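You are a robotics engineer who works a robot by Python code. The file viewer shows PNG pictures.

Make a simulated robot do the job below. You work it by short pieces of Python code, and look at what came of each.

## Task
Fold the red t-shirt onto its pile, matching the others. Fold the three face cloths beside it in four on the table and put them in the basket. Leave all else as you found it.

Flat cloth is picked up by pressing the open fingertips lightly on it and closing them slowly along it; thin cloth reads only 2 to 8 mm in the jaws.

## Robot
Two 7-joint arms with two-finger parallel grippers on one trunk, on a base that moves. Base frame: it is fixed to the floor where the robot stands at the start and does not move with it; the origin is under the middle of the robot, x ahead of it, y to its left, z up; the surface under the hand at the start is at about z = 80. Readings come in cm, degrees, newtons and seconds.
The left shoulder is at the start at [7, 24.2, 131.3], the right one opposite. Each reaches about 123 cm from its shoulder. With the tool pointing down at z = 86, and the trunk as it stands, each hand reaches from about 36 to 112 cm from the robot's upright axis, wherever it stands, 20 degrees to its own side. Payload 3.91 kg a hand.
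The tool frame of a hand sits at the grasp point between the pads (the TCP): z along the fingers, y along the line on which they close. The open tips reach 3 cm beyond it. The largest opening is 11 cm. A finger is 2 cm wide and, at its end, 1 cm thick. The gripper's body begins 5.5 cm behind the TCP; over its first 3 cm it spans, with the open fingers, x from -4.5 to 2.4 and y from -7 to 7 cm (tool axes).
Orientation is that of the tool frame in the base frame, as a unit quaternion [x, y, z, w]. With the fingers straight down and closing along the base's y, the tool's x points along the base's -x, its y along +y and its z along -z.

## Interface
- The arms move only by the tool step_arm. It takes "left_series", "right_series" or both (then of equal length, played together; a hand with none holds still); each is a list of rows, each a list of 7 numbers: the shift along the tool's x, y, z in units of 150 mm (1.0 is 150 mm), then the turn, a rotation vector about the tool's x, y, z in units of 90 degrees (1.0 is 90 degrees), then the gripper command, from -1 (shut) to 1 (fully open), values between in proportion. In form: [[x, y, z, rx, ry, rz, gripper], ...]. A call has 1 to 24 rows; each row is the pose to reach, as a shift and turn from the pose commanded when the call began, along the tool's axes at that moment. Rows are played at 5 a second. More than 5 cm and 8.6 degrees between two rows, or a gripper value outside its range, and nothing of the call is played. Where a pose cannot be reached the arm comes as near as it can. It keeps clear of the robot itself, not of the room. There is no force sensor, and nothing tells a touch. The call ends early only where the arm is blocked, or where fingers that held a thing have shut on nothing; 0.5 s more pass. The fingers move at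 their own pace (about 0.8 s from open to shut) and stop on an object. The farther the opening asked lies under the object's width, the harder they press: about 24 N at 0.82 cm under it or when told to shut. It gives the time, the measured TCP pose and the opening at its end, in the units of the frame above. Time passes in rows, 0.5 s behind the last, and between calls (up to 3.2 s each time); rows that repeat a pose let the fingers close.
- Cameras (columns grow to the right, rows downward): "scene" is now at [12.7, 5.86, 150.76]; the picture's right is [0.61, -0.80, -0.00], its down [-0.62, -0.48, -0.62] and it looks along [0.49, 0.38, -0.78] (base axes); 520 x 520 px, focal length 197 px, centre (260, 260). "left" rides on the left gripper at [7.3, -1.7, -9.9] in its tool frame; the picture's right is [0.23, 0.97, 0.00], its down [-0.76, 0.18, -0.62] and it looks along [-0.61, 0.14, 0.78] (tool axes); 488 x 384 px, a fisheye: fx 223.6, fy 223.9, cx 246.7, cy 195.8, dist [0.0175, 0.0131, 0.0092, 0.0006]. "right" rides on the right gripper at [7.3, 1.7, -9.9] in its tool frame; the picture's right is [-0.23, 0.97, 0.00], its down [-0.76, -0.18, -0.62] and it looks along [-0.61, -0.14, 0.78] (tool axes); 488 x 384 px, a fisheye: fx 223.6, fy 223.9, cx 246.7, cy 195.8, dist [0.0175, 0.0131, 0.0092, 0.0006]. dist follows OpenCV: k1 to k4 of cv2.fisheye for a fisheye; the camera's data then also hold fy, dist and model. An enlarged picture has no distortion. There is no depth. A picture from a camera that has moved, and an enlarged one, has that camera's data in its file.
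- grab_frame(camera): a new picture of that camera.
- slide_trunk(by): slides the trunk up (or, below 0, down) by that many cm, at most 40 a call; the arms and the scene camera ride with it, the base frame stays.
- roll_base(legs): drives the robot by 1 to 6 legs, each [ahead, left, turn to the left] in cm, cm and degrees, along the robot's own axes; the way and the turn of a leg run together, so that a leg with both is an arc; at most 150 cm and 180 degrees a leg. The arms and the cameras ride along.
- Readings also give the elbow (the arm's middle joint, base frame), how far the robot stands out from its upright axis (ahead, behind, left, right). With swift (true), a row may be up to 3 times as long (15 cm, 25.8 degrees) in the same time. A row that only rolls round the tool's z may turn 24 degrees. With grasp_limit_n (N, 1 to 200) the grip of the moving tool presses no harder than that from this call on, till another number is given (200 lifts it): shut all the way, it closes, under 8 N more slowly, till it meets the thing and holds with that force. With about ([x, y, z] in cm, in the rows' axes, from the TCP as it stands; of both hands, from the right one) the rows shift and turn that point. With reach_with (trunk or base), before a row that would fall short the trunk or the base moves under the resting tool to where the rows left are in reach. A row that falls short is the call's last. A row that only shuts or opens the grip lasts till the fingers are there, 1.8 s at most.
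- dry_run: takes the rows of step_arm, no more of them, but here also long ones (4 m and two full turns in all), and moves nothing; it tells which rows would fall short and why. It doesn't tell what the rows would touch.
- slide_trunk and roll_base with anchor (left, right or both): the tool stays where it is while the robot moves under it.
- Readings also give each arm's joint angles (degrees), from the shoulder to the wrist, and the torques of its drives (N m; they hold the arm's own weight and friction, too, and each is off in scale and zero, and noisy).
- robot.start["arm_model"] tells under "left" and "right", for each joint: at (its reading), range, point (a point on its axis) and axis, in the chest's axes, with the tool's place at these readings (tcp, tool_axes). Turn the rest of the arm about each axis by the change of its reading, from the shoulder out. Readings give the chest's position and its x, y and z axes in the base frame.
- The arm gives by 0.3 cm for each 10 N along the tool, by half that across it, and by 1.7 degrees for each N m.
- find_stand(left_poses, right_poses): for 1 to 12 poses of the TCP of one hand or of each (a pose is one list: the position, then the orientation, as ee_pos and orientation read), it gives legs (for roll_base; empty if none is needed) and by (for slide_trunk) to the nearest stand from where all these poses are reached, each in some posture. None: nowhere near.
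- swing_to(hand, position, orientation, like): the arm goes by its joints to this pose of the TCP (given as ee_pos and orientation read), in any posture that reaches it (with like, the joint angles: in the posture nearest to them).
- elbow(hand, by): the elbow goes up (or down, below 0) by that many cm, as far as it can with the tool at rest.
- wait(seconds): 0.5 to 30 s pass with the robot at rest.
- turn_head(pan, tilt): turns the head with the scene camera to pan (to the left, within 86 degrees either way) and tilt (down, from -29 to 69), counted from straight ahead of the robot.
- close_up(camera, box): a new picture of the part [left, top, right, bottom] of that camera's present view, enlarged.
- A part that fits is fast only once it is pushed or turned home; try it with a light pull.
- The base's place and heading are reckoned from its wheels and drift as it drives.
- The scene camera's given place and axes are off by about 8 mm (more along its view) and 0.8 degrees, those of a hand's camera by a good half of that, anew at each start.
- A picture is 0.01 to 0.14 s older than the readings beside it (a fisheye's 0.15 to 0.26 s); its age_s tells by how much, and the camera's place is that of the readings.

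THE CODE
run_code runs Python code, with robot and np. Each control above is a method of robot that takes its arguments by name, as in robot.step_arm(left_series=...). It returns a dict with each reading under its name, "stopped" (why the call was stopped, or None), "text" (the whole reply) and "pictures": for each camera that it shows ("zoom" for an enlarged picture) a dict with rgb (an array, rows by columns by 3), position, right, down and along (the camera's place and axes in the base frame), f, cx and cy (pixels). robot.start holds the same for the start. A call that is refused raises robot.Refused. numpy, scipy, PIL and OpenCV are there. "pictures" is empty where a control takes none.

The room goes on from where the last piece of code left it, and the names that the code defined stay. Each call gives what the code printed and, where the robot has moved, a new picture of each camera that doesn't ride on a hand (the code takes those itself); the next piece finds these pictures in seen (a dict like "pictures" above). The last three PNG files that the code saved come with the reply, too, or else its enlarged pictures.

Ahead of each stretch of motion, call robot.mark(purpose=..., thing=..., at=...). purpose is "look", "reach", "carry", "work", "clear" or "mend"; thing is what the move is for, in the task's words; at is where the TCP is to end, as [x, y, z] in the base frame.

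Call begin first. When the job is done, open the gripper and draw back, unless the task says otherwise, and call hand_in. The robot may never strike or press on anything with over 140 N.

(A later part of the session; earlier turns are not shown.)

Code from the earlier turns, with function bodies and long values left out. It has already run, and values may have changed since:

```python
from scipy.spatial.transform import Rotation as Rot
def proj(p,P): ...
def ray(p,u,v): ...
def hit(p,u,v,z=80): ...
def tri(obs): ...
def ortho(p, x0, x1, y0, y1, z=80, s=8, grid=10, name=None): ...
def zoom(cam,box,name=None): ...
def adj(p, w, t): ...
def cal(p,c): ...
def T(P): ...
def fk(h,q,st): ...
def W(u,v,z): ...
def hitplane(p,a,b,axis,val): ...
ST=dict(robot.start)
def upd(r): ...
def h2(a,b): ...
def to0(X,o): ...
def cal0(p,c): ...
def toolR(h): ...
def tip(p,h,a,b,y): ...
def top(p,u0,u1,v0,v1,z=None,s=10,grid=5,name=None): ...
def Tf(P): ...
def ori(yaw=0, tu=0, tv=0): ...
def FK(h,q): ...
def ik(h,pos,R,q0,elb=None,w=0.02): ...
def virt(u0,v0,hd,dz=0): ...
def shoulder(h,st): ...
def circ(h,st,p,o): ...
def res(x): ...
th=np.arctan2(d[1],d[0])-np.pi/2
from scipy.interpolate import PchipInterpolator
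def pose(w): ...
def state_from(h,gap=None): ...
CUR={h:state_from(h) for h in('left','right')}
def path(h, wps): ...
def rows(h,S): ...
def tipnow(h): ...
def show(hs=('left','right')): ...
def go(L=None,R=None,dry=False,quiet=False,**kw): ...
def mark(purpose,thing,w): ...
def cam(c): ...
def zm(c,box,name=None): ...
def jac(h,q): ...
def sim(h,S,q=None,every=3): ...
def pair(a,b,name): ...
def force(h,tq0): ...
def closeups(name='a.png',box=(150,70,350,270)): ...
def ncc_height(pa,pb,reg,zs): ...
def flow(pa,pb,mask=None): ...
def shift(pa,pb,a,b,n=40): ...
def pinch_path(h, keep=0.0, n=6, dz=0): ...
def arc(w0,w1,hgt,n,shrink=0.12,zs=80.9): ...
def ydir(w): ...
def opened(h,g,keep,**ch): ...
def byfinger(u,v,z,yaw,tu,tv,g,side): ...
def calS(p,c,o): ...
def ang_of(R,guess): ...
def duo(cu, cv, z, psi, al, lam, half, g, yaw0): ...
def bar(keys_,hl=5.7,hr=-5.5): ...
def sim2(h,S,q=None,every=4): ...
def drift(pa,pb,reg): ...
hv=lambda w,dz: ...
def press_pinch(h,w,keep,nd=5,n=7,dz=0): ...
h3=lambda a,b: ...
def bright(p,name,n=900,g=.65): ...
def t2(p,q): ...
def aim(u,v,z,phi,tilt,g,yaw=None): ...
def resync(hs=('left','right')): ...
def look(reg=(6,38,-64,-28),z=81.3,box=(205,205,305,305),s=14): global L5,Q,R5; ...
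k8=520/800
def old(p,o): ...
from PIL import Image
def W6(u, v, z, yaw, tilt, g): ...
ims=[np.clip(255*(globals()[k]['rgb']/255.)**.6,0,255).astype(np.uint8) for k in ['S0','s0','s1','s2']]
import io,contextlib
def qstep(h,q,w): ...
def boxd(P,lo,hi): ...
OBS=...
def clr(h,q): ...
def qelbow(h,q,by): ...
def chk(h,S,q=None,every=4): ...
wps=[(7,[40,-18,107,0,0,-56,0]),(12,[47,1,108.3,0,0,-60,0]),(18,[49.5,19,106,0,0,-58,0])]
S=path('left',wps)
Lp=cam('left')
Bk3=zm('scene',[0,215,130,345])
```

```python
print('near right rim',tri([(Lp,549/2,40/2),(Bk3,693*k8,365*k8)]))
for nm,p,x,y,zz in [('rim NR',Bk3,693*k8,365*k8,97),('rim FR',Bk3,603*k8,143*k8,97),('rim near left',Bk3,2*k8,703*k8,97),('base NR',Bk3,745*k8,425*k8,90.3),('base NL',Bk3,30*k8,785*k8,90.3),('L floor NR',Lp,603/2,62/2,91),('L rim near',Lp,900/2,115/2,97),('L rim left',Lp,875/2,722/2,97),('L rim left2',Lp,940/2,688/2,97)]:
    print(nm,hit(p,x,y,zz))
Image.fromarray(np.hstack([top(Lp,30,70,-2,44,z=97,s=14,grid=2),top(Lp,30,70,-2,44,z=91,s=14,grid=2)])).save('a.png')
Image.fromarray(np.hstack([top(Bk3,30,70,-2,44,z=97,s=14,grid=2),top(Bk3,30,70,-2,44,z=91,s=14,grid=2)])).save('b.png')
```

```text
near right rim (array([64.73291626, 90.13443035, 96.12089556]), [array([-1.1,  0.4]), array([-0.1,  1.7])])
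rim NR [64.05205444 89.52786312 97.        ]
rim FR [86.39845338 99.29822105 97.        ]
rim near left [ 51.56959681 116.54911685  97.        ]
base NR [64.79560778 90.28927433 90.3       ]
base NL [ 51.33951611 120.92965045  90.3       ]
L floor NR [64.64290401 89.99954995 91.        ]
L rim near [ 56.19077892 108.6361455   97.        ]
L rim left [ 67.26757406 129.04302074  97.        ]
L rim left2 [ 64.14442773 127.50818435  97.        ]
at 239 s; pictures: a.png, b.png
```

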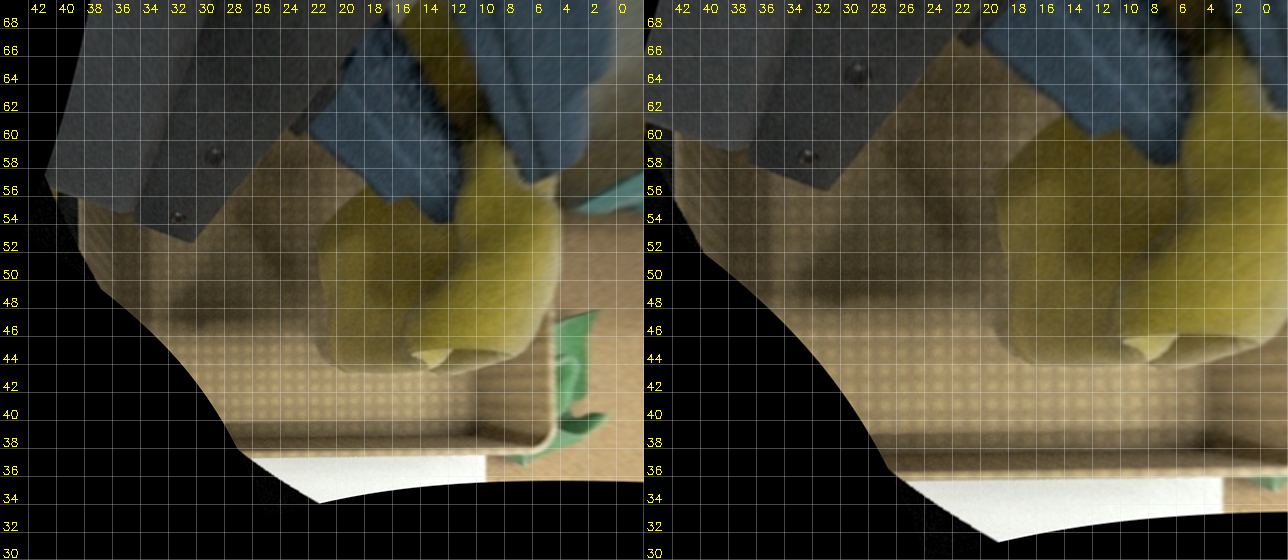

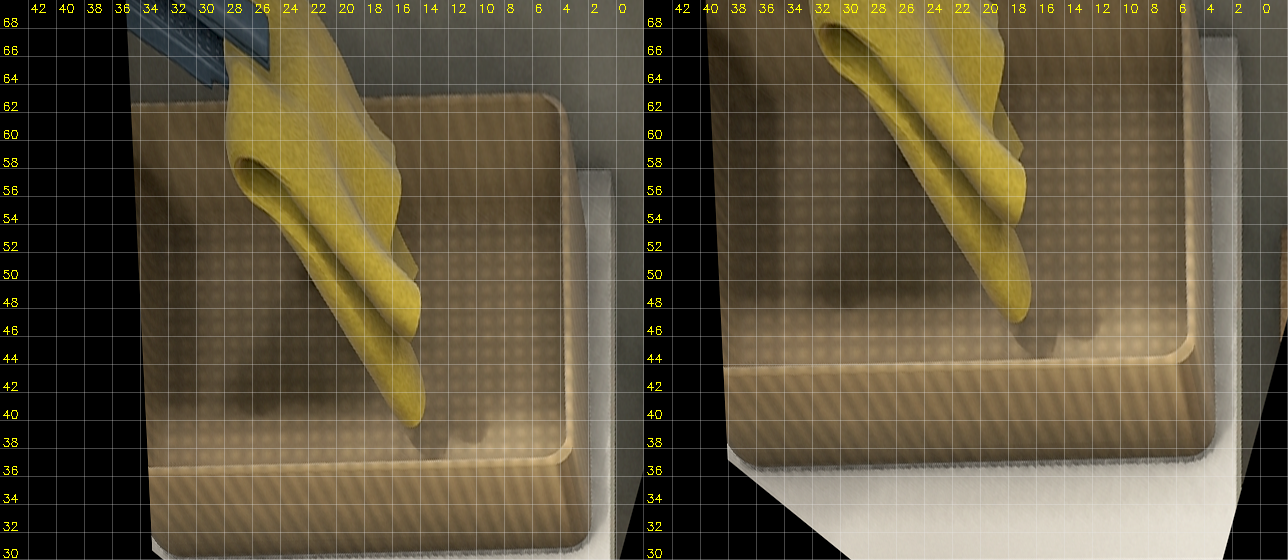

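```python
wps=[(4,[49.7,23.5,100,0,0,-55,0]),(8,[50,27.5,95.8,0,0,-42,0]),(13,[50,30.3,92.9,0,0,-20,0])]
S=path('left',wps)
chk('left',S,every=6)
r=go(S)
Lp=cam('left'); Image.fromarray(np.clip(255*(Lp['rgb']/255.)**.75,0,255).astype(np.uint8)).resize((976,768),Image.BICUBIC).save('a.png')
Bk3=zm('scene',[0,215,130,345]); bright(Bk3,'b.png',800)
```

```text
left 6 [-19.  68.  22.  91. 116. -73.  17.] err 0.0 elb [  2.1  59.2 112.1] wr [ 49.1  42.2 112.3]
   left 12 [-25.  78.  18.  93. 101. -71.  25.] err 0.0 elb [  4.7  60.6 120.5] wr [ 49.2  38.7 113.5]
   left 13 [-26.  80.  16.  94.  98. -71.  28.] err 0.0 elb [  5.7  60.4 122.5] wr [ 49.2  37.4 113.8]
  clearance (axis to thing, row): {'shelf': (13.5, 1), 'basket': (16.0, 5), 'board': (22.1, 6), 'counter': (20.5, 4), 'wall': (109.4, 1)}
left tip [49.99 30.27 92.95] cmd [ 50.   30.3  92.9   0.    0.  -20.    0. ] gap 1.0 elbow [  5.5  60.9 121.3] q [-26.3, 78.7, 17.6, 94.5, 96.8, -71.2, 27.8] tq [13.29, 40.48, 16.14, -2.74, 0.12, -0.5, -0.16]
at 242 s; pictures: scene, a.png, b.png
```

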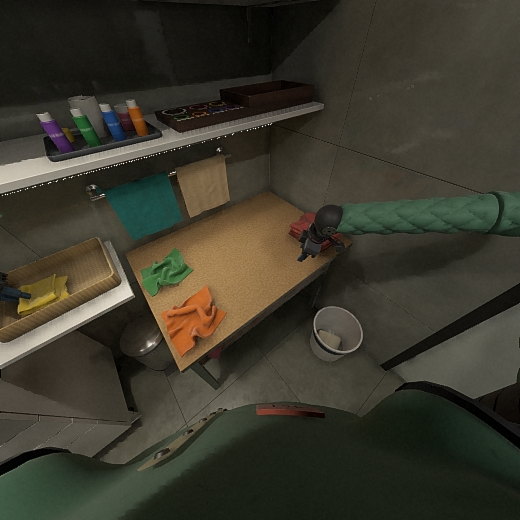

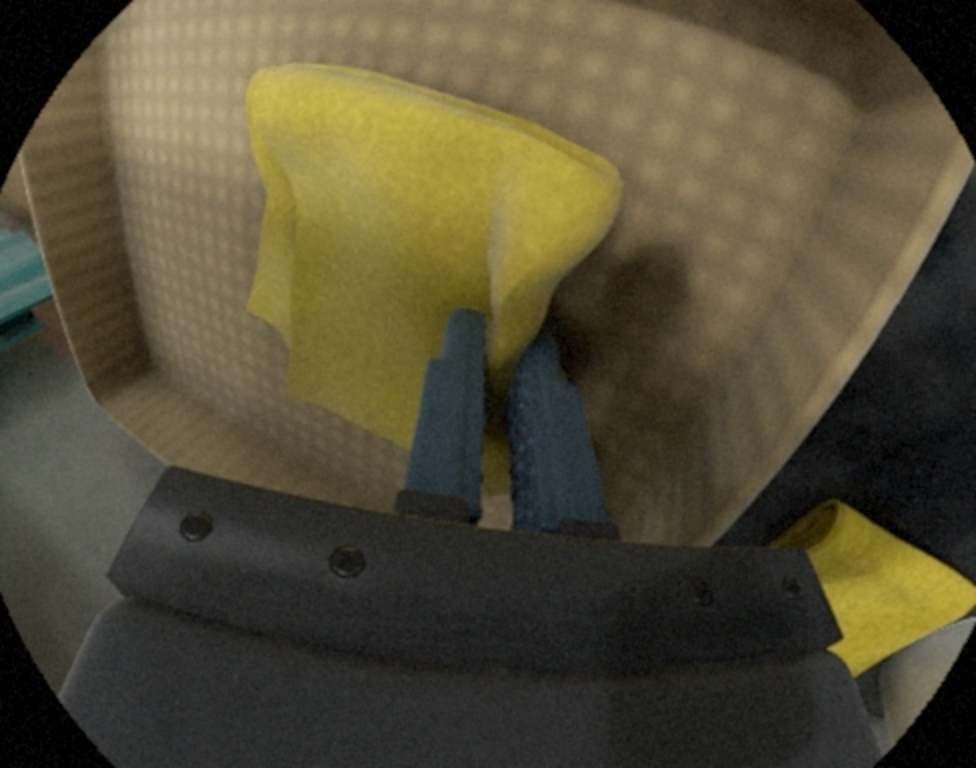

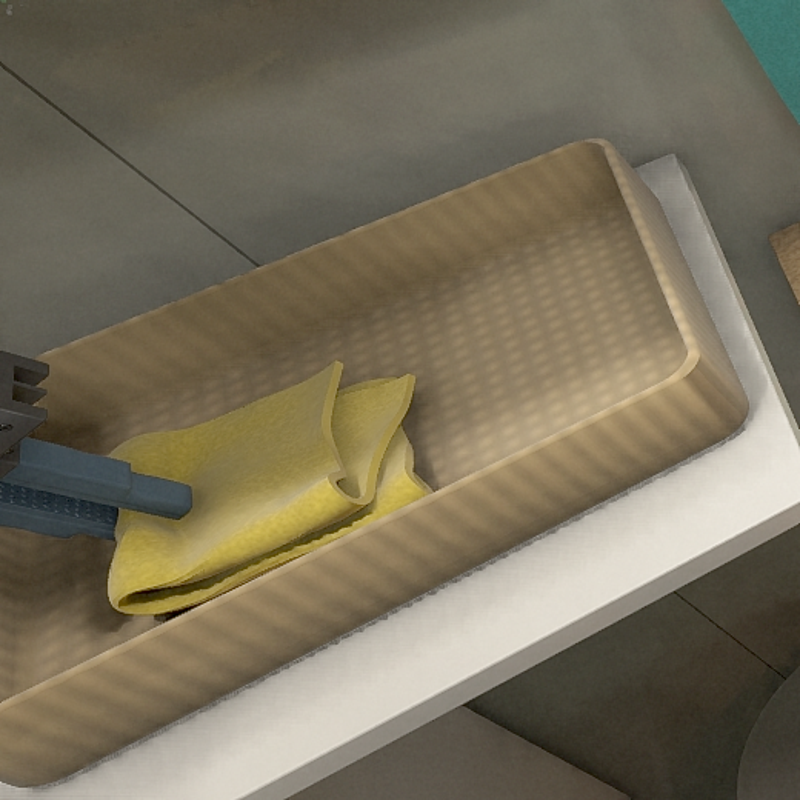

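```python
mark('clear','yellow face cloth',[49,30,103,0,0,-15,4])
S=path('left',[(3,[50,30.7,93.1,0,0,-19,3.5]),(7,[50,31.7,96.5,0,0,-16,3.6]),(10,[49,31,101.5,0,0,-16,4])])
r=go(S)
Lp=cam('left'); Image.fromarray(np.clip(255*(Lp['rgb']/255.)**.75,0,255).astype(np.uint8)).resize((976,768),Image.BICUBIC).save('a.png')
Bk3=zm('scene',[0,215,130,345]); bright(Bk3,'b.png',800)
Image.fromarray(np.hstack([top(Lp,36,66,8,40,z=92.3,s=18,grid=2),top(Bk3,36,66,8,40,z=92.3,s=18,grid=2)])).save('c.png')
```

```text
left tip [ 48.8   31.04 101.49] cmd [ 49.   31.  101.5   0.    0.  -16.    4. ] gap 4.01 elbow [  4.4  61.4 120.8] q [-29.2, 77.1, 30.9, 98.9, 92.6, -83.9, 32.9] tq [15.08, 40.69, 17.49, -0.97, 0.69, -0.11, -0.15]
at 244 s; pictures: scene, a.png, b.png, c.png
```

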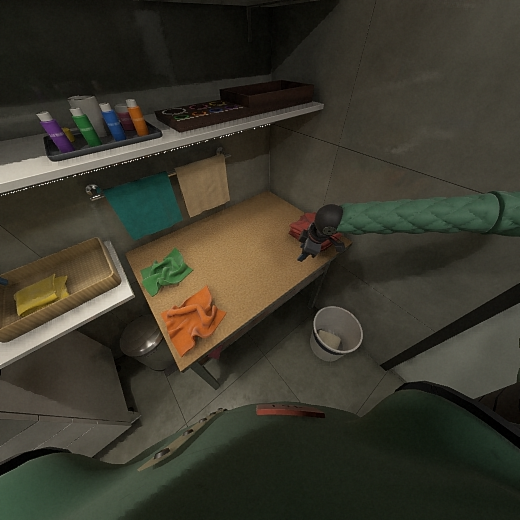

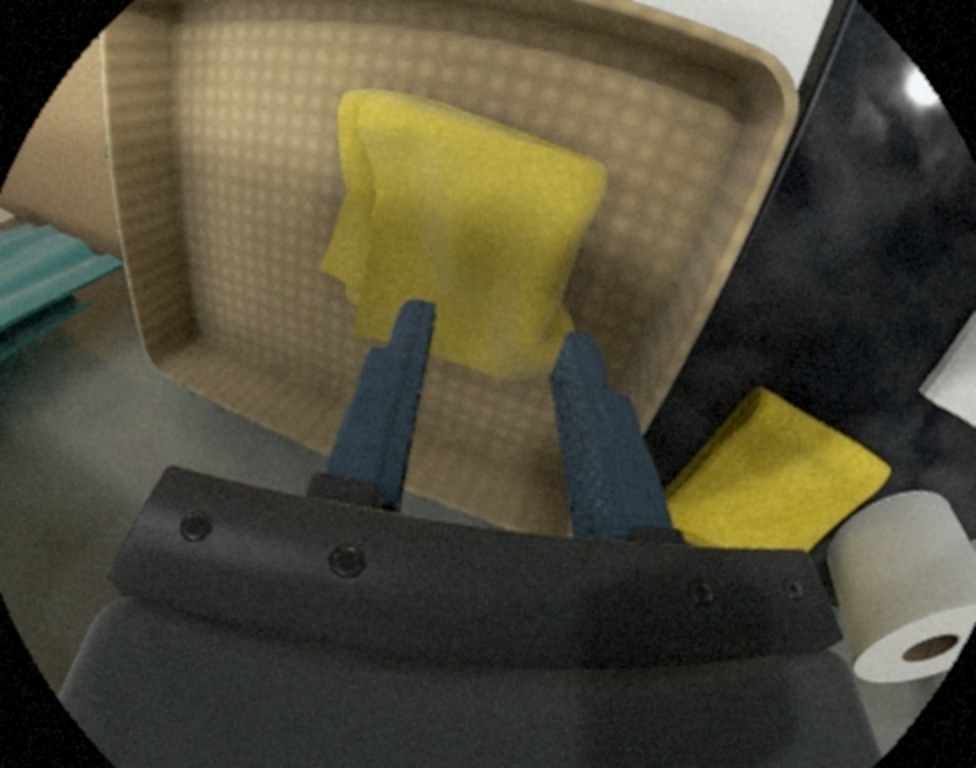

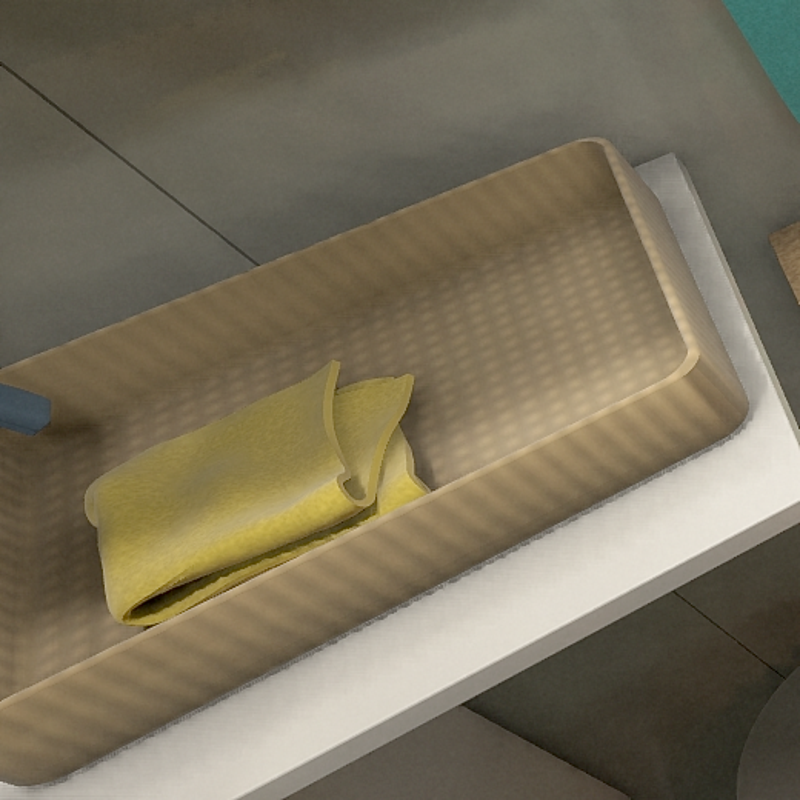

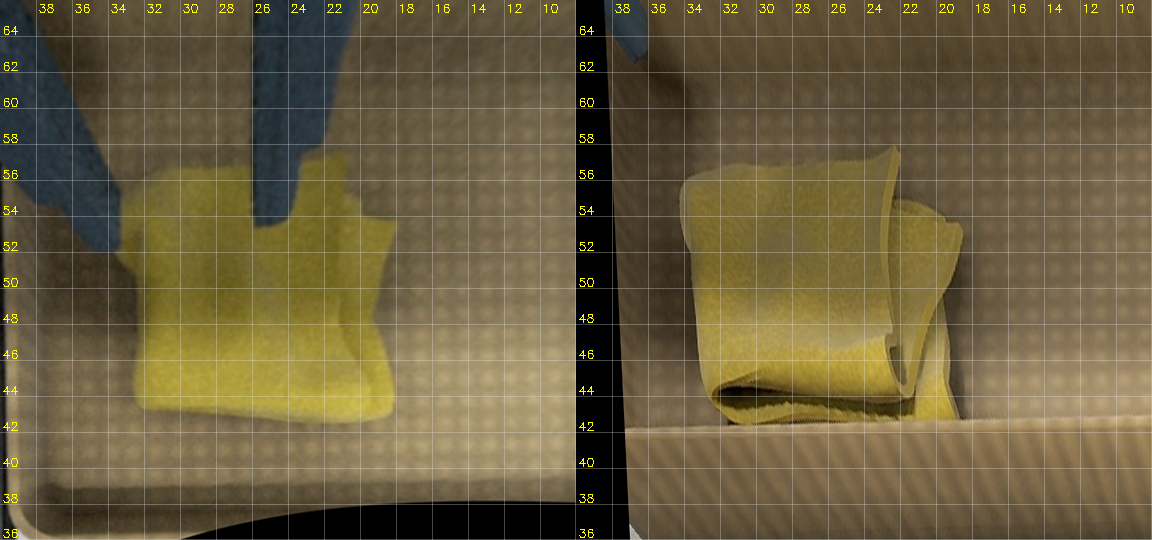

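```python
Qg=zm('scene',[135,235,205,305]); bright(Qg,'a.png',900)
Qo=zm('scene',[155,282,233,360]); bright(Qo,'b.png',900)
Image.fromarray(np.hstack([top(Qg,28,60,-28,4,z=81.3,s=20,grid=2),top(Qo,-2,30,-28,4,z=81.3,s=20,grid=2)])).save('c.png')
```

```text
at 244 s; pictures: a.png, b.png, c.png
```

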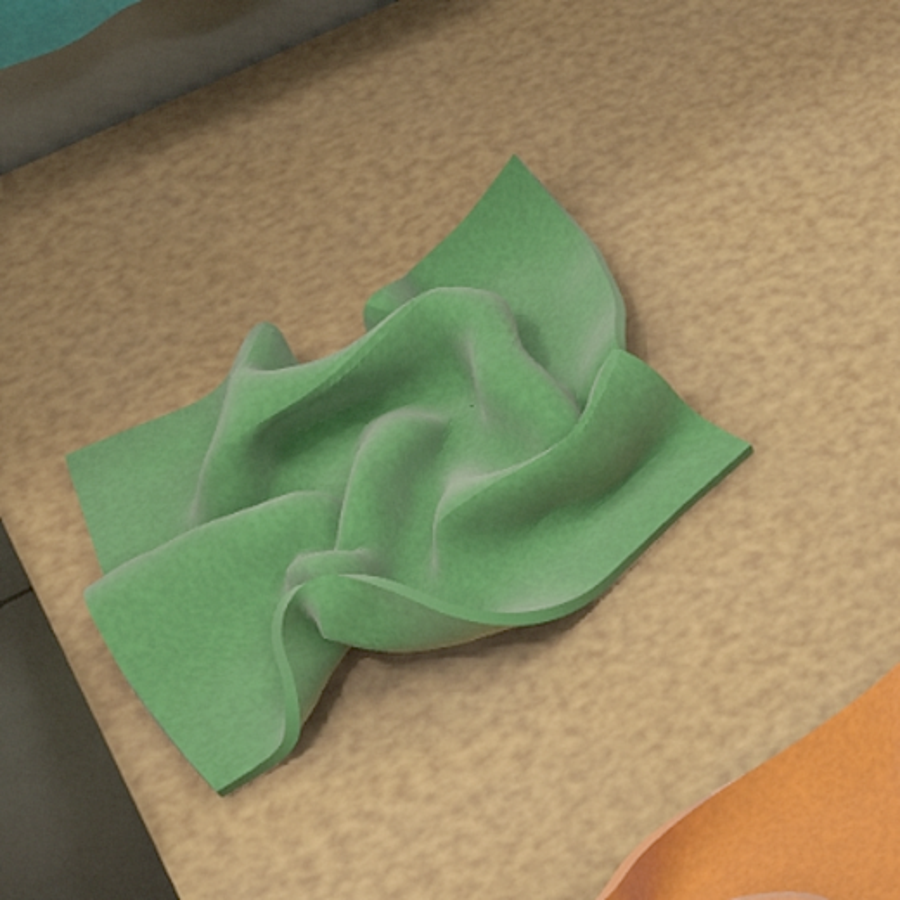

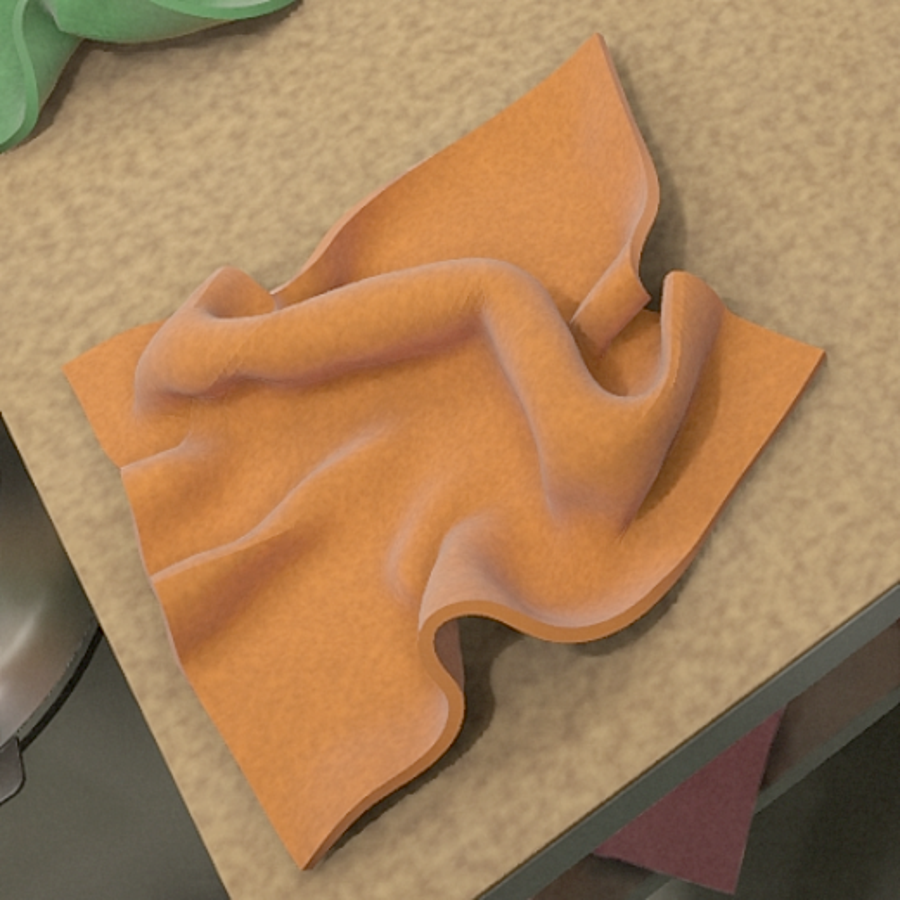

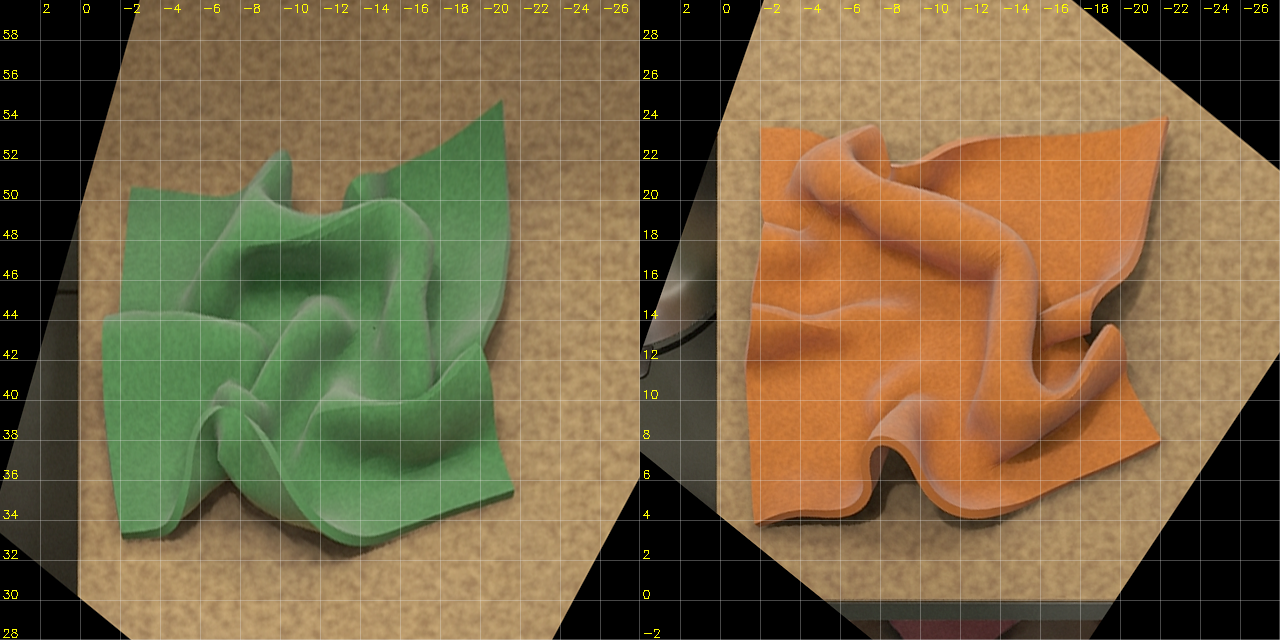

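```python
def P2(h,w0,wps):
    sv=CUR[h].copy(); CUR[h]=np.array(w0,float); S=path(h,wps); CUR[h]=sv; return S
hovL=[22.3,-19.5,88,-172,0,0,4.2]; hovR=[8.0,-19.0,88,22,6,2,4.2]
SL=path('left',[(6,[40,18,102,-30,0,-14,4.2]),(13,[28,-4,98,-85,0,-8,4.2]),(20,[23,-17,92,-140,0,0,4.2]),(25,hovL)])
SR=path('right',[(8,CUR['right']),(18,[5,-28,94,26,10,2,4.2]),(25,hovR)])
go(SL,SR,dry=True)
qL=chk('left',SL,every=5); qR=chk('right',SR,every=5)
gL=[22.3,-18,80.6,-172,0,0,0]; gR=[7.6,-17.5,80.8,22,6,2,0]
SL2=P2('left',hovL,[(4,gL),(12,[27.5,-20,96,-180,0,15,0]),(17,[27.8,-32,96,-180,0,30,0]),(25,[27.8,-48,84,-180,0,25,0])])
SR2=P2('right',hovR,[(4,gR),(12,[7,-20,96,0,4,15,0]),(17,[6.8,-32,96,0,4,30,0]),(25,[6.8,-48,84,0,4,25,0])])
qL2=chk('left',SL2,qL); qR2=chk('right',SR2,qR)
qL3=chk('left',arc(SL2[-1],[27.8,-30,82.6,-180,0,-40,0],6.3,16),qL2); qR3=chk('right',arc(SR2[-1],[6.8,-30,82.6,0,4,-40,0],6.3,16),qR2)
```

```text
left max step 4.1 cm 8.5 deg, rows 25
right max step 3.8 cm 1.9 deg, rows 25
left hand would fall short: row 22, 23, 24 (row 22: joint 1, 2 at its end (1 is at the shoulder); short by 0.9 cm and 5.0 degrees; another posture of the arm reaches the last pose; with reach_with the robot looks for a place from which the rows are in reach)
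   left 5 [-30.  79.  28. 113.  90. -81.  24.] err 0.0 elb [  4.9  60.9 122.6] wr [ 40.7  25.8 123.4]
   left 10 [-38. 104.  20. 126.  92. -57.  12.] err 0.0 elb [ 15.3  53.  140.8] wr [ 31.7   9.7 121.8]
   left 15 [-55. 129.  29. 127.  88. -47.  -5.] err 0.0 elb [ 25.9  33.8 149. ] wr [ 25.7  -5.7 118.3]
   left 20 [-64. 143.  34. 122.  89. -46. -34.] err 0.0 elb [ 29.6  19.6 148.5] wr [ 23.2 -16.1 114.1]
   left 25 [-66. 147.  33. 120.  88. -42. -64.] err 1.3 elb [ 30.2  15.9 147.5] wr [ 23.2 -17.6 111. ]
  clearance (axis to thing, row): {'shelf': (5.0, 25), 'basket': (24.6, 13), 'board': (29.0, 25), 'counter': (30.8, 2), 'wall': (76.8, 23)}
   right 5 [  84.   63. -103.  127.   64.  -61.    4.] err 0.0 elb [-46.9 -81.3 127.5] wr [ -4.8 -56.9 115.6]
   right 10 [  84.   61. -103.  128.   63.  -63.    8.] err 0.0 elb [-45.2 -81.3 127.3] wr [ -4.4 -54.6 115.7]
   right 15 [  82.   44. -102.  132.   63.  -73.   32.] err 0.0 elb [-29.7 -78.3 124.4] wr [ -1.3 -38.  115.9]
   right 20 [  79.   30. -101.  130.   65.  -79.   47.] err 0.0 elb [-17.6 -72.  121.1] wr [  1.9 -26.3 114.8]
   right 25 [  75.   22. -102.  123.   63.  -80.   52.] err 0.0 elb [-12.4 -66.9 116.9] wr [  5.2 -20.5 109.9]
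  clearance (axis to thing, row): {'shelf': (33.9, 22), 'basket': (41.1, 25), 'board': (38.5, 25), 'counter': (63.6, 25), 'wall': (13.7, 1)}
   left 4 [-66. 147.  26. 120.  82. -33. -62.] err 5.6 elb [ 30.3  16.2 147.2] wr [ 23.9 -12.9 107. ]
   left 8 [-66. 147.  34. 117.  93. -47. -73.] err 1.5 elb [ 30.2  15.8 147.6] wr [ 25.7 -18.5 111.4]
   left 12 [-66. 147.  42. 112. 101. -66. -83.] err 0.6 elb [ 30.   15.2 148.2] wr [ 28.3 -24.5 117.9]
   left 16 [-66. 147.  48. 110. 104. -74. -84.] err 9.8 elb [ 29.9  15.  148.5] wr [ 28.8 -27.5 122.2]
   left 20 [-66. 147.  49. 109. 104. -69. -84.] err 16.4 elb [ 29.9  15.  148.6] wr [ 28.9 -28.4 123.6]
   left 24 [-66. 147.  46. 110. 102. -57. -83.] err 24.1 elb [ 29.9  15.1 148.4] wr [ 29.  -26.9 121.3]
   left 25 [-66. 147.  45. 110. 101. -54. -83.] err 26.1 elb [ 30.   15.1 148.4] wr [ 29.  -26.4 120.4]
  clearance (axis to thing, row): {'shelf': (3.1, 25), 'basket': (22.4, 4), 'board': (22.9, 4), 'counter': (52.6, 4), 'wall': (66.5, 19)}
   right 4 [  70.   20. -106.  119.   57.  -77.   52.] err 0.0 elb [-12.3 -65.  112.6] wr [  4.8 -19.  102.7]
   right 8 [ 72.  23. -99. 124.  64. -79.  61.] err 0.0 elb [-14.  -67.4 114.8] wr [  4.7 -21.2 110.1]
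   right 12 [ 73.  29. -91. 127.  75. -77.  67.] err 0.0 elb [-17.9 -70.9 116.5] wr [  4.7 -26.2 117.1]
   right 16 [ 68.  43. -86. 124.  87. -66.  47.] err 0.0 elb [-30.1 -76.5 115.7] wr [  4.6 -40.5 115. ]
   right 20 [ 67.  49. -84. 120.  93. -66.  34.] err 0.0 elb [-36.3 -78.4 116.5] wr [  4.6 -49.8 112.7]
   right 24 [ 64.  52. -86. 112.  91. -65.  24.] err 0.0 elb [-39.4 -78.6 115.3] wr [  4.6 -56.6 105.8]
   right 25 [ 63.  52. -87. 110.  90. -64.  22.] err 0.0 elb [-39.6 -78.5 114.8] wr [  4.6 -57.8 103.7]
  clearance (axis to thing, row): {'shelf': (30.7, 12), 'basket': (38.9, 3), 'board': (34.8, 4), 'counter': (60.3, 4), 'wall': (16.4, 21)}
   left 4 [-66. 147.  45. 110. 100. -48. -82.] err 19.9 elb [ 30.   15.1 148.4] wr [ 28.9 -26.3 120.2]
   left 8 [-66. 147.  42. 111.  96. -36. -80.] err 11.0 elb [ 30.   15.3 148.2] wr [ 28.8 -24.3 117.5]
   left 12 [-66. 147.  31. 114.  77. -14. -65.] err 6.5 elb [ 30.2  15.7 147.7] wr [ 28.7 -17.7 110.4]
   left 16 [-66. 147.  22. 115. -36.  -8.  44.] err 7.5 elb [ 30.3  16.1 147.4] wr [ 28.8 -11.5 105.7]
  clearance (axis to thing, row): {'shelf': (2.9, 14), 'basket': (18.5, 16), 'board': (20.2, 16), 'counter': (51.3, 16), 'wall': (68.5, 2)}
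   right 4 [ 68.  49. -90. 118.  76. -72.  38.] err 0.0 elb [-35.9 -78.4 116.8] wr [  4.5 -50.  108.7]
   right 8 [ 73.  39. -95. 124.  62. -88.  56.] err 0.0 elb [-26.3 -75.6 117.6] wr [  4.5 -36.6 111.4]
   right 12 [  72.   25. -104.  122.   52. -105.   69.] err 0.0 elb [-15.3 -68.6 115.1] wr [  4.6 -23.5 106.2]
   right 16 [  71.   16. -110.  117.   48. -115.   75.] err 0.0 elb [ -9.6 -62.4 112.7] wr [  4.6 -16.2  99.7]
  clearance (axis to thing, row): {'shelf': (33.7, 8), 'basket': (37.2, 16), 'board': (32.4, 16), 'counter': (57.0, 16), 'wall': (16.4, 1)}
at 244 s; pictures: scene
```

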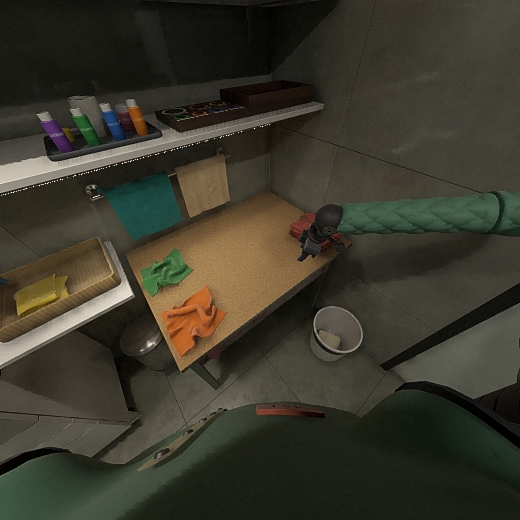

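```python
SL=path('left',[(6,[39,18,101.5,-30,0,-22,4.2]),(13,[28,-4,97,-85,0,-14,4.2]),(20,[23,-17,91,-140,0,-3,4.2]),(26,hovL)])
for by in(-10,-15,-20):
    q=qelbow('left',ST['left_joint angles'],by); print(by,q.round(0),clr('left',q)); qL=chk('left',SL,q,every=7)
```

```text
-10 [-11.  66.  25.  99.  82. -97.  32.] {'shelf': 7.1, 'basket': 23.0, 'board': 28.0, 'counter': 20.7, 'wall': 109.3}
   left 7 [-12.  62.  21. 119.  83. -92.  14.] err 0.0 elb [  2.1  56.7 107. ] wr [ 36.4  23.4 121.8]
   left 14 [ 19.  56. -23. 128.  67. -97. -15.] err 0.0 elb [ 12.9  45.  102.9] wr [ 26.5  -0.8 117.6]
   left 21 [  35.   45.  -47.  122.   58. -104.  -57.] err 0.0 elb [ 18.9  32.4 100. ] wr [ 23.1 -15.9 112.4]
   left 26 [  39.   44.  -53.  119.   58. -103.  -81.] err 0.0 elb [ 20.4  30.3 100.9] wr [ 23.  -18.9 110.1]
  clearance (axis to thing, row): {'shelf': (7.4, 1), 'basket': (16.3, 26), 'board': (14.3, 24), 'counter': (10.1, 17), 'wall': (76.1, 26)}
-15 [  -5.   61.   25.   99.   77. -104.   31.] {'shelf': 7.1, 'basket': 21.1, 'board': 25.1, 'counter': 15.8, 'wall': 109.3}
   left 7 [  -7.   55.   21.  119.   79. -100.   13.] err 0.0 elb [  1.7  53.3 101.7] wr [ 36.4  23.4 121.8]
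   left 14 [  17.   52.  -19.  128.   65. -101.  -17.] err 0.0 elb [11.6 43.6 99.9] wr [ 26.5  -0.8 117.6]
   left 21 [  33.   43.  -44.  122.   57. -106.  -59.] err 0.0 elb [17.9 31.9 98.6] wr [ 23.1 -15.9 112.4]
   left 26 [  37.   43.  -51.  119.   57. -104.  -82.] err 0.0 elb [19.6 30.  99.7] wr [ 23.  -18.9 110.1]
  clearance (axis to thing, row): {'shelf': (7.4, 1), 'basket': (16.7, 26), 'board': (14.0, 25), 'counter': (8.4, 16), 'wall': (76.1, 26)}
-20 [   1.   54.   27.   99.   70. -111.   29.] {'shelf': 7.1, 'basket': 18.7, 'board': 21.7, 'counter': 10.7, 'wall': 109.3}
   left 7 [  -2.   48.   23.  119.   74. -108.   11.] err 0.0 elb [ 1.5 48.7 96.4] wr [ 36.4  23.4 121.8]
   left 14 [  15.   47.  -14.  128.   62. -105.  -19.] err 0.0 elb [ 9.9 41.4 96.4] wr [ 26.5  -0.8 117.6]
   left 21 [  31.   41.  -41.  122.   55. -108.  -60.] err 0.0 elb [16.7 31.2 96.8] wr [ 23.1 -15.9 112.4]
   left 26 [  35.   41.  -48.  119.   55. -106.  -84.] err 0.0 elb [18.5 29.5 98.1] wr [ 23.  -18.9 110.1]
  clearance (axis to thing, row): {'shelf': (7.4, 1), 'basket': (17.0, 26), 'board': (13.9, 25), 'counter': (5.8, 15), 'wall': (76.1, 26)}
at 244 s; pictures: none, as the robot has not moved
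```

```python
def bar2(keys_):
    # key: [cu,cv,z,psi,al,lamL,lamR,half,dyawL,dyawR]
    t=[k[0] for k in keys_]; Y=PchipInterpolator(t,np.array([k[1] for k in keys_],float),axis=0)(np.arange(t[0]+1,t[-1]+1))
    return np.array([duo(*y[:5],y[5],y[7],0,-180+y[8]) for y in Y]),np.array([duo(*y[:5],y[6],-y[7],0,y[9]) for y in Y])
SL=path('left',[(6,[39,18,100.5,-30,0,-27,4.2]),(13,[28,-4,96,-85,0,-16,4.2]),(20,[23,-17,90.5,-140,0,-3,4.2]),(26,hovL)])
q=qelbow('left',ST['left_joint angles'],-7); qL=chk('left',SL,q,every=7)
print(duo(15,-18,81,0,0,0,7,0,-180+8),duo(15,-18,81,0,0,-6,-7,0,22),duo(15,-18,81,90,-30,0,7,0,-180))
keys=[(0,[15,-17.7,80.7,0,0,0,-6,7.3,8,22]),(5,[15,-20,88,10,0,0,-4,9.5,0,5]),(11,[12,-30,100,50,-8,0,0,10.4,0,0]),(17,[11,-39,101,85,-20,0,0,10.5,0,0]),(21,[18,-40,95,90,-28,0,0,10.5,0,0]),(27,[32,-40,84,90,-25,0,0,10.5,0,0])]
A,B=bar2(keys)
qL2=chk('left',np.vstack([P2('left',hovL,[(4,gL)]),A]),qL); qR2=chk('right',np.vstack([P2('right',hovR,[(4,gR)]),B]),qR)
qL3=chk('left',arc(A[-1],[14,-29.5,82.6,-90,40,0,0],6.3,16),qL2); qR3=chk('right',arc(B[-1],[14,-50.5,82.6,90,40,0,0],6.3,16),qR2)
```

```text
left 7 [-16.  62.  23. 118.  86. -87.  12.] err 0.0 elb [  0.5  57.6 107.2] wr [ 36.4  25.1 119.9]
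   left 14 [ 18.  57. -24. 128.  67. -93. -15.] err 0.0 elb [ 12.5  46.1 103.5] wr [ 26.5  -0.2 116.5]
   left 21 [  35.   45.  -47.  122.   58. -104.  -57.] err 0.0 elb [ 19.   32.5 100.3] wr [ 23.1 -15.9 112. ]
   left 26 [  40.   44.  -54.  119.   58. -102.  -81.] err 0.0 elb [ 20.6  30.3 101.2] wr [ 23.  -18.9 110.1]
  clearance (axis to thing, row): {'shelf': (7.5, 1), 'basket': (16.2, 26), 'board': (14.4, 24), 'counter': (10.3, 17), 'wall': (76.1, 26)}
[  22.  -18.   81. -172.    0.    0.    0.] [ 8.00000000e+00 -1.80000000e+01  8.10000000e+01  2.20000000e+01
  5.99999909e+00  7.77809919e-08  0.00000000e+00] [ 1.50000000e+01 -1.10000000e+01  8.10000000e+01 -8.99999998e+01
 -3.00000228e+01  7.34025564e-07  0.00000000e+00]
   left 4 [ 35.  45. -56. 116.  54. -96. -84.] err 0.0 elb [18.5 32.4 99.6] wr [ 23.  -17.4 102.7]
   left 8 [  39.   45.  -54.  117.   58. -100.  -84.] err 0.0 elb [ 20.3  31.8 101.6] wr [ 24.8 -17.6 108.4]
   left 12 [  42.   42.  -49.  120.   64. -112.  -60.] err 0.0 elb [ 21.9  27.8 101.9] wr [ 23.6 -19.8 117.1]
   left 16 [  51.   38.  -54.  121.   77. -115.  -20.] err 0.0 elb [ 25.2  22.7 105.2] wr [ 20.6 -24.1 122.1]
   left 20 [  49.   32.  -52.  119.   84. -114.   11.] err 0.0 elb [ 23.9  17.5 101.9] wr [ 18.9 -28.  122.1]
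   left 24 [  45.   31.  -50.  111.   87. -110.   10.] err 0.0 elb [22.4 18.2 99.8] wr [ 25.5 -28.7 116.7]
   left 28 [  45.   32.  -51.   98.   83. -107.   -3.] err 0.0 elb [22.3 18.8 99.7] wr [ 34.2 -28.8 109.6]
   left 31 [  46.   31.  -53.   87.   78. -104.  -13.] err 0.0 elb [ 22.7  17.7 100.2] wr [ 40.8 -28.8 104.2]
  clearance (axis to thing, row): {'shelf': (14.0, 14), 'basket': (8.7, 31), 'board': (11.2, 31), 'counter': (11.9, 4), 'wall': (66.2, 25)}
   right 4 [  70.   20. -106.  119.   57.  -77.   52.] err 0.0 elb [-12.3 -65.  112.6] wr [  4.8 -19.  102.7]
   right 8 [  73.   23. -103.  124.   62.  -82.   60.] err 0.0 elb [-14.1 -67.7 115.3] wr [  3.5 -21.3 108.3]
   right 12 [ 81.  34. -99. 127.  77. -81.  35.] err 0.0 elb [-20.5 -74.1 123.1] wr [  4.3 -31.1 117. ]
   right 16 [ 86.  42. -96. 120.  93. -86. -10.] err 0.0 elb [-26.9 -77.6 127.7] wr [  9.1 -43.4 122. ]
   right 20 [ 87.  40. -97. 107.  98. -95. -45.] err 0.0 elb [-25.2 -77.  128.7] wr [ 16.7 -50.4 121.8]
   right 24 [  85.   31. -100.   91.  100. -102.  -59.] err 0.0 elb [-17.7 -72.9 126.7] wr [ 26.2 -51.3 116.3]
   right 28 [  81.   20. -101.   73.   97. -100.  -67.] err 0.0 elb [-10.4 -66.8 122.8] wr [ 35.2 -51.3 109.1]
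   right 31 [  78.   11. -102.   56.   94.  -96.  -76.] err 0.0 elb [ -5.  -60.  119.3] wr [ 41.8 -51.3 103.8]
  clearance (axis to thing, row): {'shelf': (14.9, 23), 'basket': (38.9, 4), 'board': (34.8, 4), 'counter': (60.2, 5), 'wall': (17.3, 17)}
   left 4 [  47.   34.  -55.   99.   68. -103.   -5.] err 0.0 elb [ 23.2  19.7 101.2] wr [ 33.  -28.8 109. ]
   left 8 [  47.   34.  -62.  114.   51. -105.    6.] err 0.0 elb [ 23.3  20.2 101.4] wr [ 19.6 -28.8 111.4]
   left 12 [  46.   32.  -74.  121.   28. -108.   15.] err 0.0 elb [22.  18.4 99.2] wr [  6.6 -28.8 105.8]
   left 16 [  46.   30.  -84.  121.   11. -112.   20.] err 0.0 elb [20.8 16.5 97.6] wr [ -0.6 -28.7  99.2]
  clearance (axis to thing, row): {'shelf': (20.1, 6), 'basket': (9.3, 1), 'board': (11.7, 15), 'counter': (22.5, 7), 'wall': (66.2, 1)}
   right 4 [  80.   22. -100.   75.   89.  -85.  -67.] err 0.0 elb [-11.4 -67.5 122. ] wr [ 34.  -51.3 108.8]
   right 8 [ 81.  35. -99.  98.  76. -71. -55.] err 0.0 elb [-21.9 -74.9 123.2] wr [ 20.6 -51.3 111.6]
   right 12 [  75.   46. -100.  112.   52.  -56.  -43.] err 0.0 elb [-32.3 -78.3 120. ] wr [  7.5 -51.3 106.3]
   right 16 [ 65.  52. -98. 116.  29. -46. -33.] err 0.0 elb [-38.8 -78.5 115.4] wr [  0.2 -51.3  99.8]
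  clearance (axis to thing, row): {'shelf': (19.8, 5), 'basket': (54.9, 1), 'board': (54.8, 1), 'counter': (91.9, 16), 'wall': (16.3, 14)}
at 244 s; pictures: none, as the robot has not moved
```

```python
mark('reach','orange face cloth',gL)
upd(robot.elbow(hand='left',by=-8)); show(['left'])
hovL=[22.3,-19.5,87,-172,0,-5,4.2]; hovR=[8.0,-19.0,87,22,6,2,4.2]
SL=path('left',[(6,[39,18,100.5,-30,0,-27,4.2]),(13,[28,-4,96,-85,0,-18,4.2]),(20,[23,-17,90,-140,0,-9,4.2]),(26,hovL)])
SR=path('right',[(8,CUR['right']),(18,[5,-28,93,26,10,2,4.2]),(26,hovR)])
qL=chk('left',SL,every=7)
assert Tf(FK('left',qL)[2][3])[2]<110
r=go(SL[:13],SR[:13])
assert not r['stopped'] and T(ST['left_elbow'])[2]<115
r=go(SL[13:],SR[13:])
look(reg=(0,30,-28,0),z=81.3,box=(155,282,233,360),s=16)
```

```text
left tip [ 48.89  31.03 101.52] cmd [ 49.   31.  101.5   0.    0.  -16.    4. ] gap 4.01 elbow [  4.2  59.5 114.1] q [-15.9, 70.1, 25.5, 98.9, 86.0, -92.4, 32.7] tq [14.55, 43.97, 16.56, 1.48, 0.6, -0.07, -0.17]
   left 7 [-16.  62.  23. 118.  86. -86.  12.] err 0.0 elb [  0.5  57.7 107.4] wr [ 36.4  25.1 119.9]
   left 14 [ 16.  58. -22. 128.  67. -90. -16.] err 0.0 elb [ 11.8  46.9 103.6] wr [ 26.5   0.7 116.1]
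   left 21 [ 32.  47. -45. 123.  58. -97. -59.] err 0.0 elb [17.6 34.8 99.8] wr [ 23.1 -13.7 111.1]
   left 26 [ 36.  45. -52. 120.  57. -97. -83.] err 0.0 elb [ 19.4  32.3 100.6] wr [ 23.  -17.  108.9]
  clearance (axis to thing, row): {'shelf': (7.5, 1), 'basket': (16.9, 26), 'board': (14.7, 26), 'counter': (9.7, 18), 'wall': (78.0, 26)}
Traceback (most recent call last):
  File "code121", line 8, in <module>
    r=go(SL[:13],SR[:13])
  File "code21", line 36, in go
    elif ms>4.97*lim or ma>8.55*lim: raise Exception('%s too fast %.2f %.2f'%(h,ms,ma))
                                     ^^^^^^^^^^^^^^^^^^^^^^^^^^^^^^^^^^^^^^^^^^^^^^^^^^
Exception: left too fast 3.99 8.61
at 245 s; pictures: scene
```

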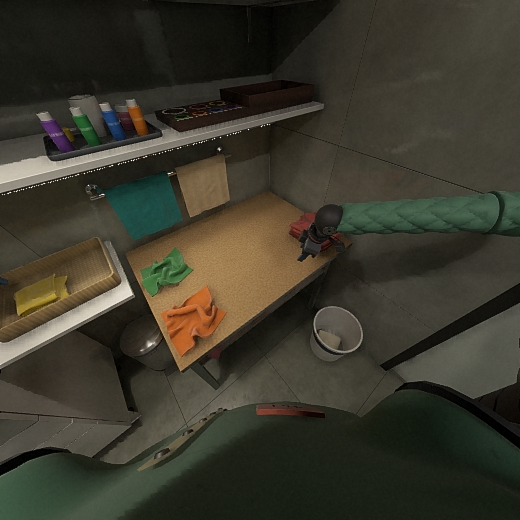

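```python
SL=path('left',[(6,[39,18,100.5,-38,0,-27,4.2]),(12,[29,-2,96.5,-83,0,-19,4.2]),(18,[23.5,-15,91,-128,0,-10,4.2]),(24,hovL)])
SR=path('right',[(6,CUR['right']),(16,[5,-28,93,26,10,2,4.2]),(24,hovR)])
print(rows('left',SL)[1:])
qL=chk('left',SL,every=8)
assert Tf(FK('left',qL)[2][3])[2]<110
r=go(SL,SR)
look(reg=(0,30,-28,0),z=81.3,box=(155,282,233,360),s=16)
```

```text
(np.float64(4.176084633203506), np.float64(7.890837853840135))
   left 8 [-14.  63.  18. 121.  84. -84.   1.] err 0.0 elb [  1.7  57.5 108.1] wr [ 34.6  21.4 119.4]
   left 16 [ 23.  52. -32. 127.  62. -95. -31.] err 0.0 elb [ 14.3  41.  100.6] wr [ 24.5  -6.1 114.1]
   left 24 [ 36.  45. -52. 120.  57. -97. -83.] err 0.0 elb [ 19.3  32.2 100.4] wr [ 23.  -17.  108.9]
  clearance (axis to thing, row): {'shelf': (7.6, 1), 'basket': (17.0, 24), 'board': (14.7, 24), 'counter': (9.5, 17), 'wall': (78.0, 24)}
left tip [ 22.21 -19.48  87.01] cmd [  22.3  -19.5   87.  -172.     0.    -5.     4.2] gap 4.01 elbow [ 19.8  32.  100.1] q [36.8, 44.6, -53.3, 121.2, 56.2, -97.2, -80.3] tq [31.25, 13.5, 12.85, 5.48, 0.33, -0.32, -0.1]
right tip [  7.89 -19.21  86.82] cmd [  8.  -19.   87.   22.    6.    2.    4.2] gap 4.35 elbow [-12.2 -66.2 115.4] q [73.0, 21.3, -102.4, 123.2, 60.6, -80.4, 52.6] tq [45.64, 1.36, 14.01, 4.65, 0.42, 0.55, 0.21]
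at 251 s; pictures: scene, a.png, b.png, c.png
```

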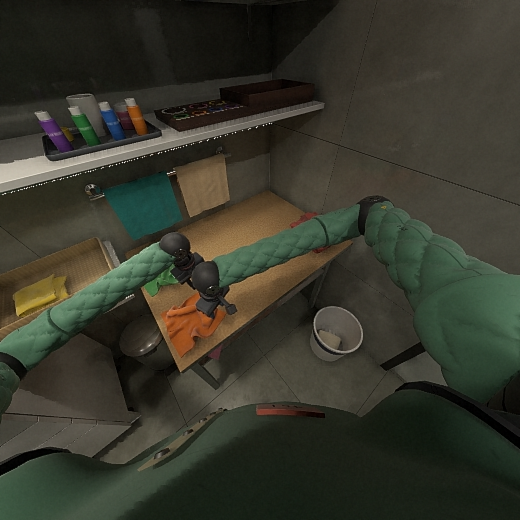

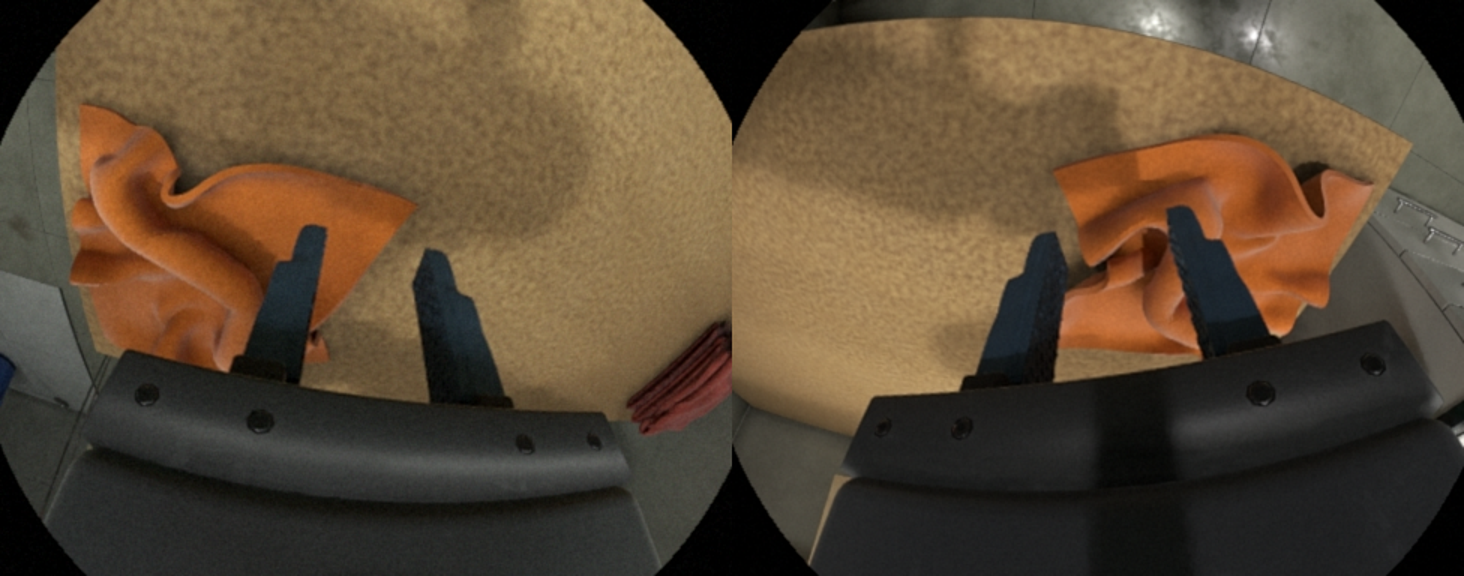

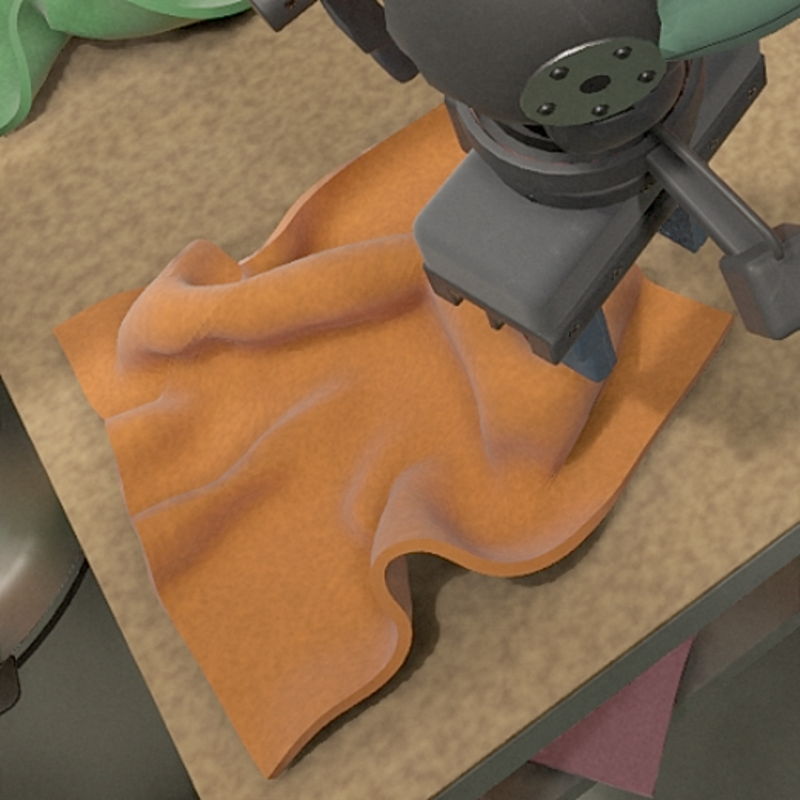

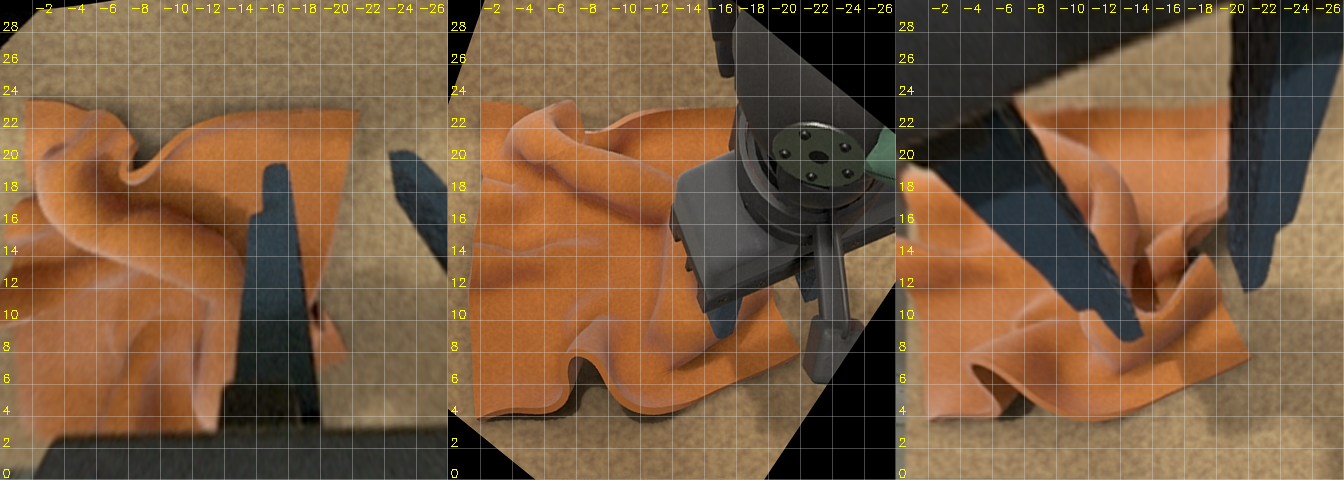

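```python
wL=[21.85,-19.35,80.65,-175,0,0,4.2]; wR=[7.8,-19.0,80.9,24,5.5,2.4,4.2]
r=go(press_pinch('left',wL,-1),press_pinch('right',wR,+1))
a,b=closeups()
```

```text
left tip [ 21.63 -17.64  80.98] cmd [  21.68  -17.46   80.65 -175.      0.      0.      0.  ] gap 0.78 elbow [18.9 32.7 99.3] q [35.0, 45.0, -57.5, 118.2, 52.8, -96.1, -84.2] tq [23.87, 18.04, 8.4, 2.92, 0.52, -1.4, -0.1]
right tip [  7.03 -17.73  81.18] cmd [  7.03 -17.26  80.9   24.     5.5    2.4    0.  ] gap 0.77 elbow [-12.3 -64.6 112. ] q [69.3, 19.8, -105.6, 120.3, 55.9, -77.7, 51.5] tq [37.22, -2.2, 7.67, 5.25, 1.24, 1.63, 0.24]
at 254 s; pictures: scene, a.png
```

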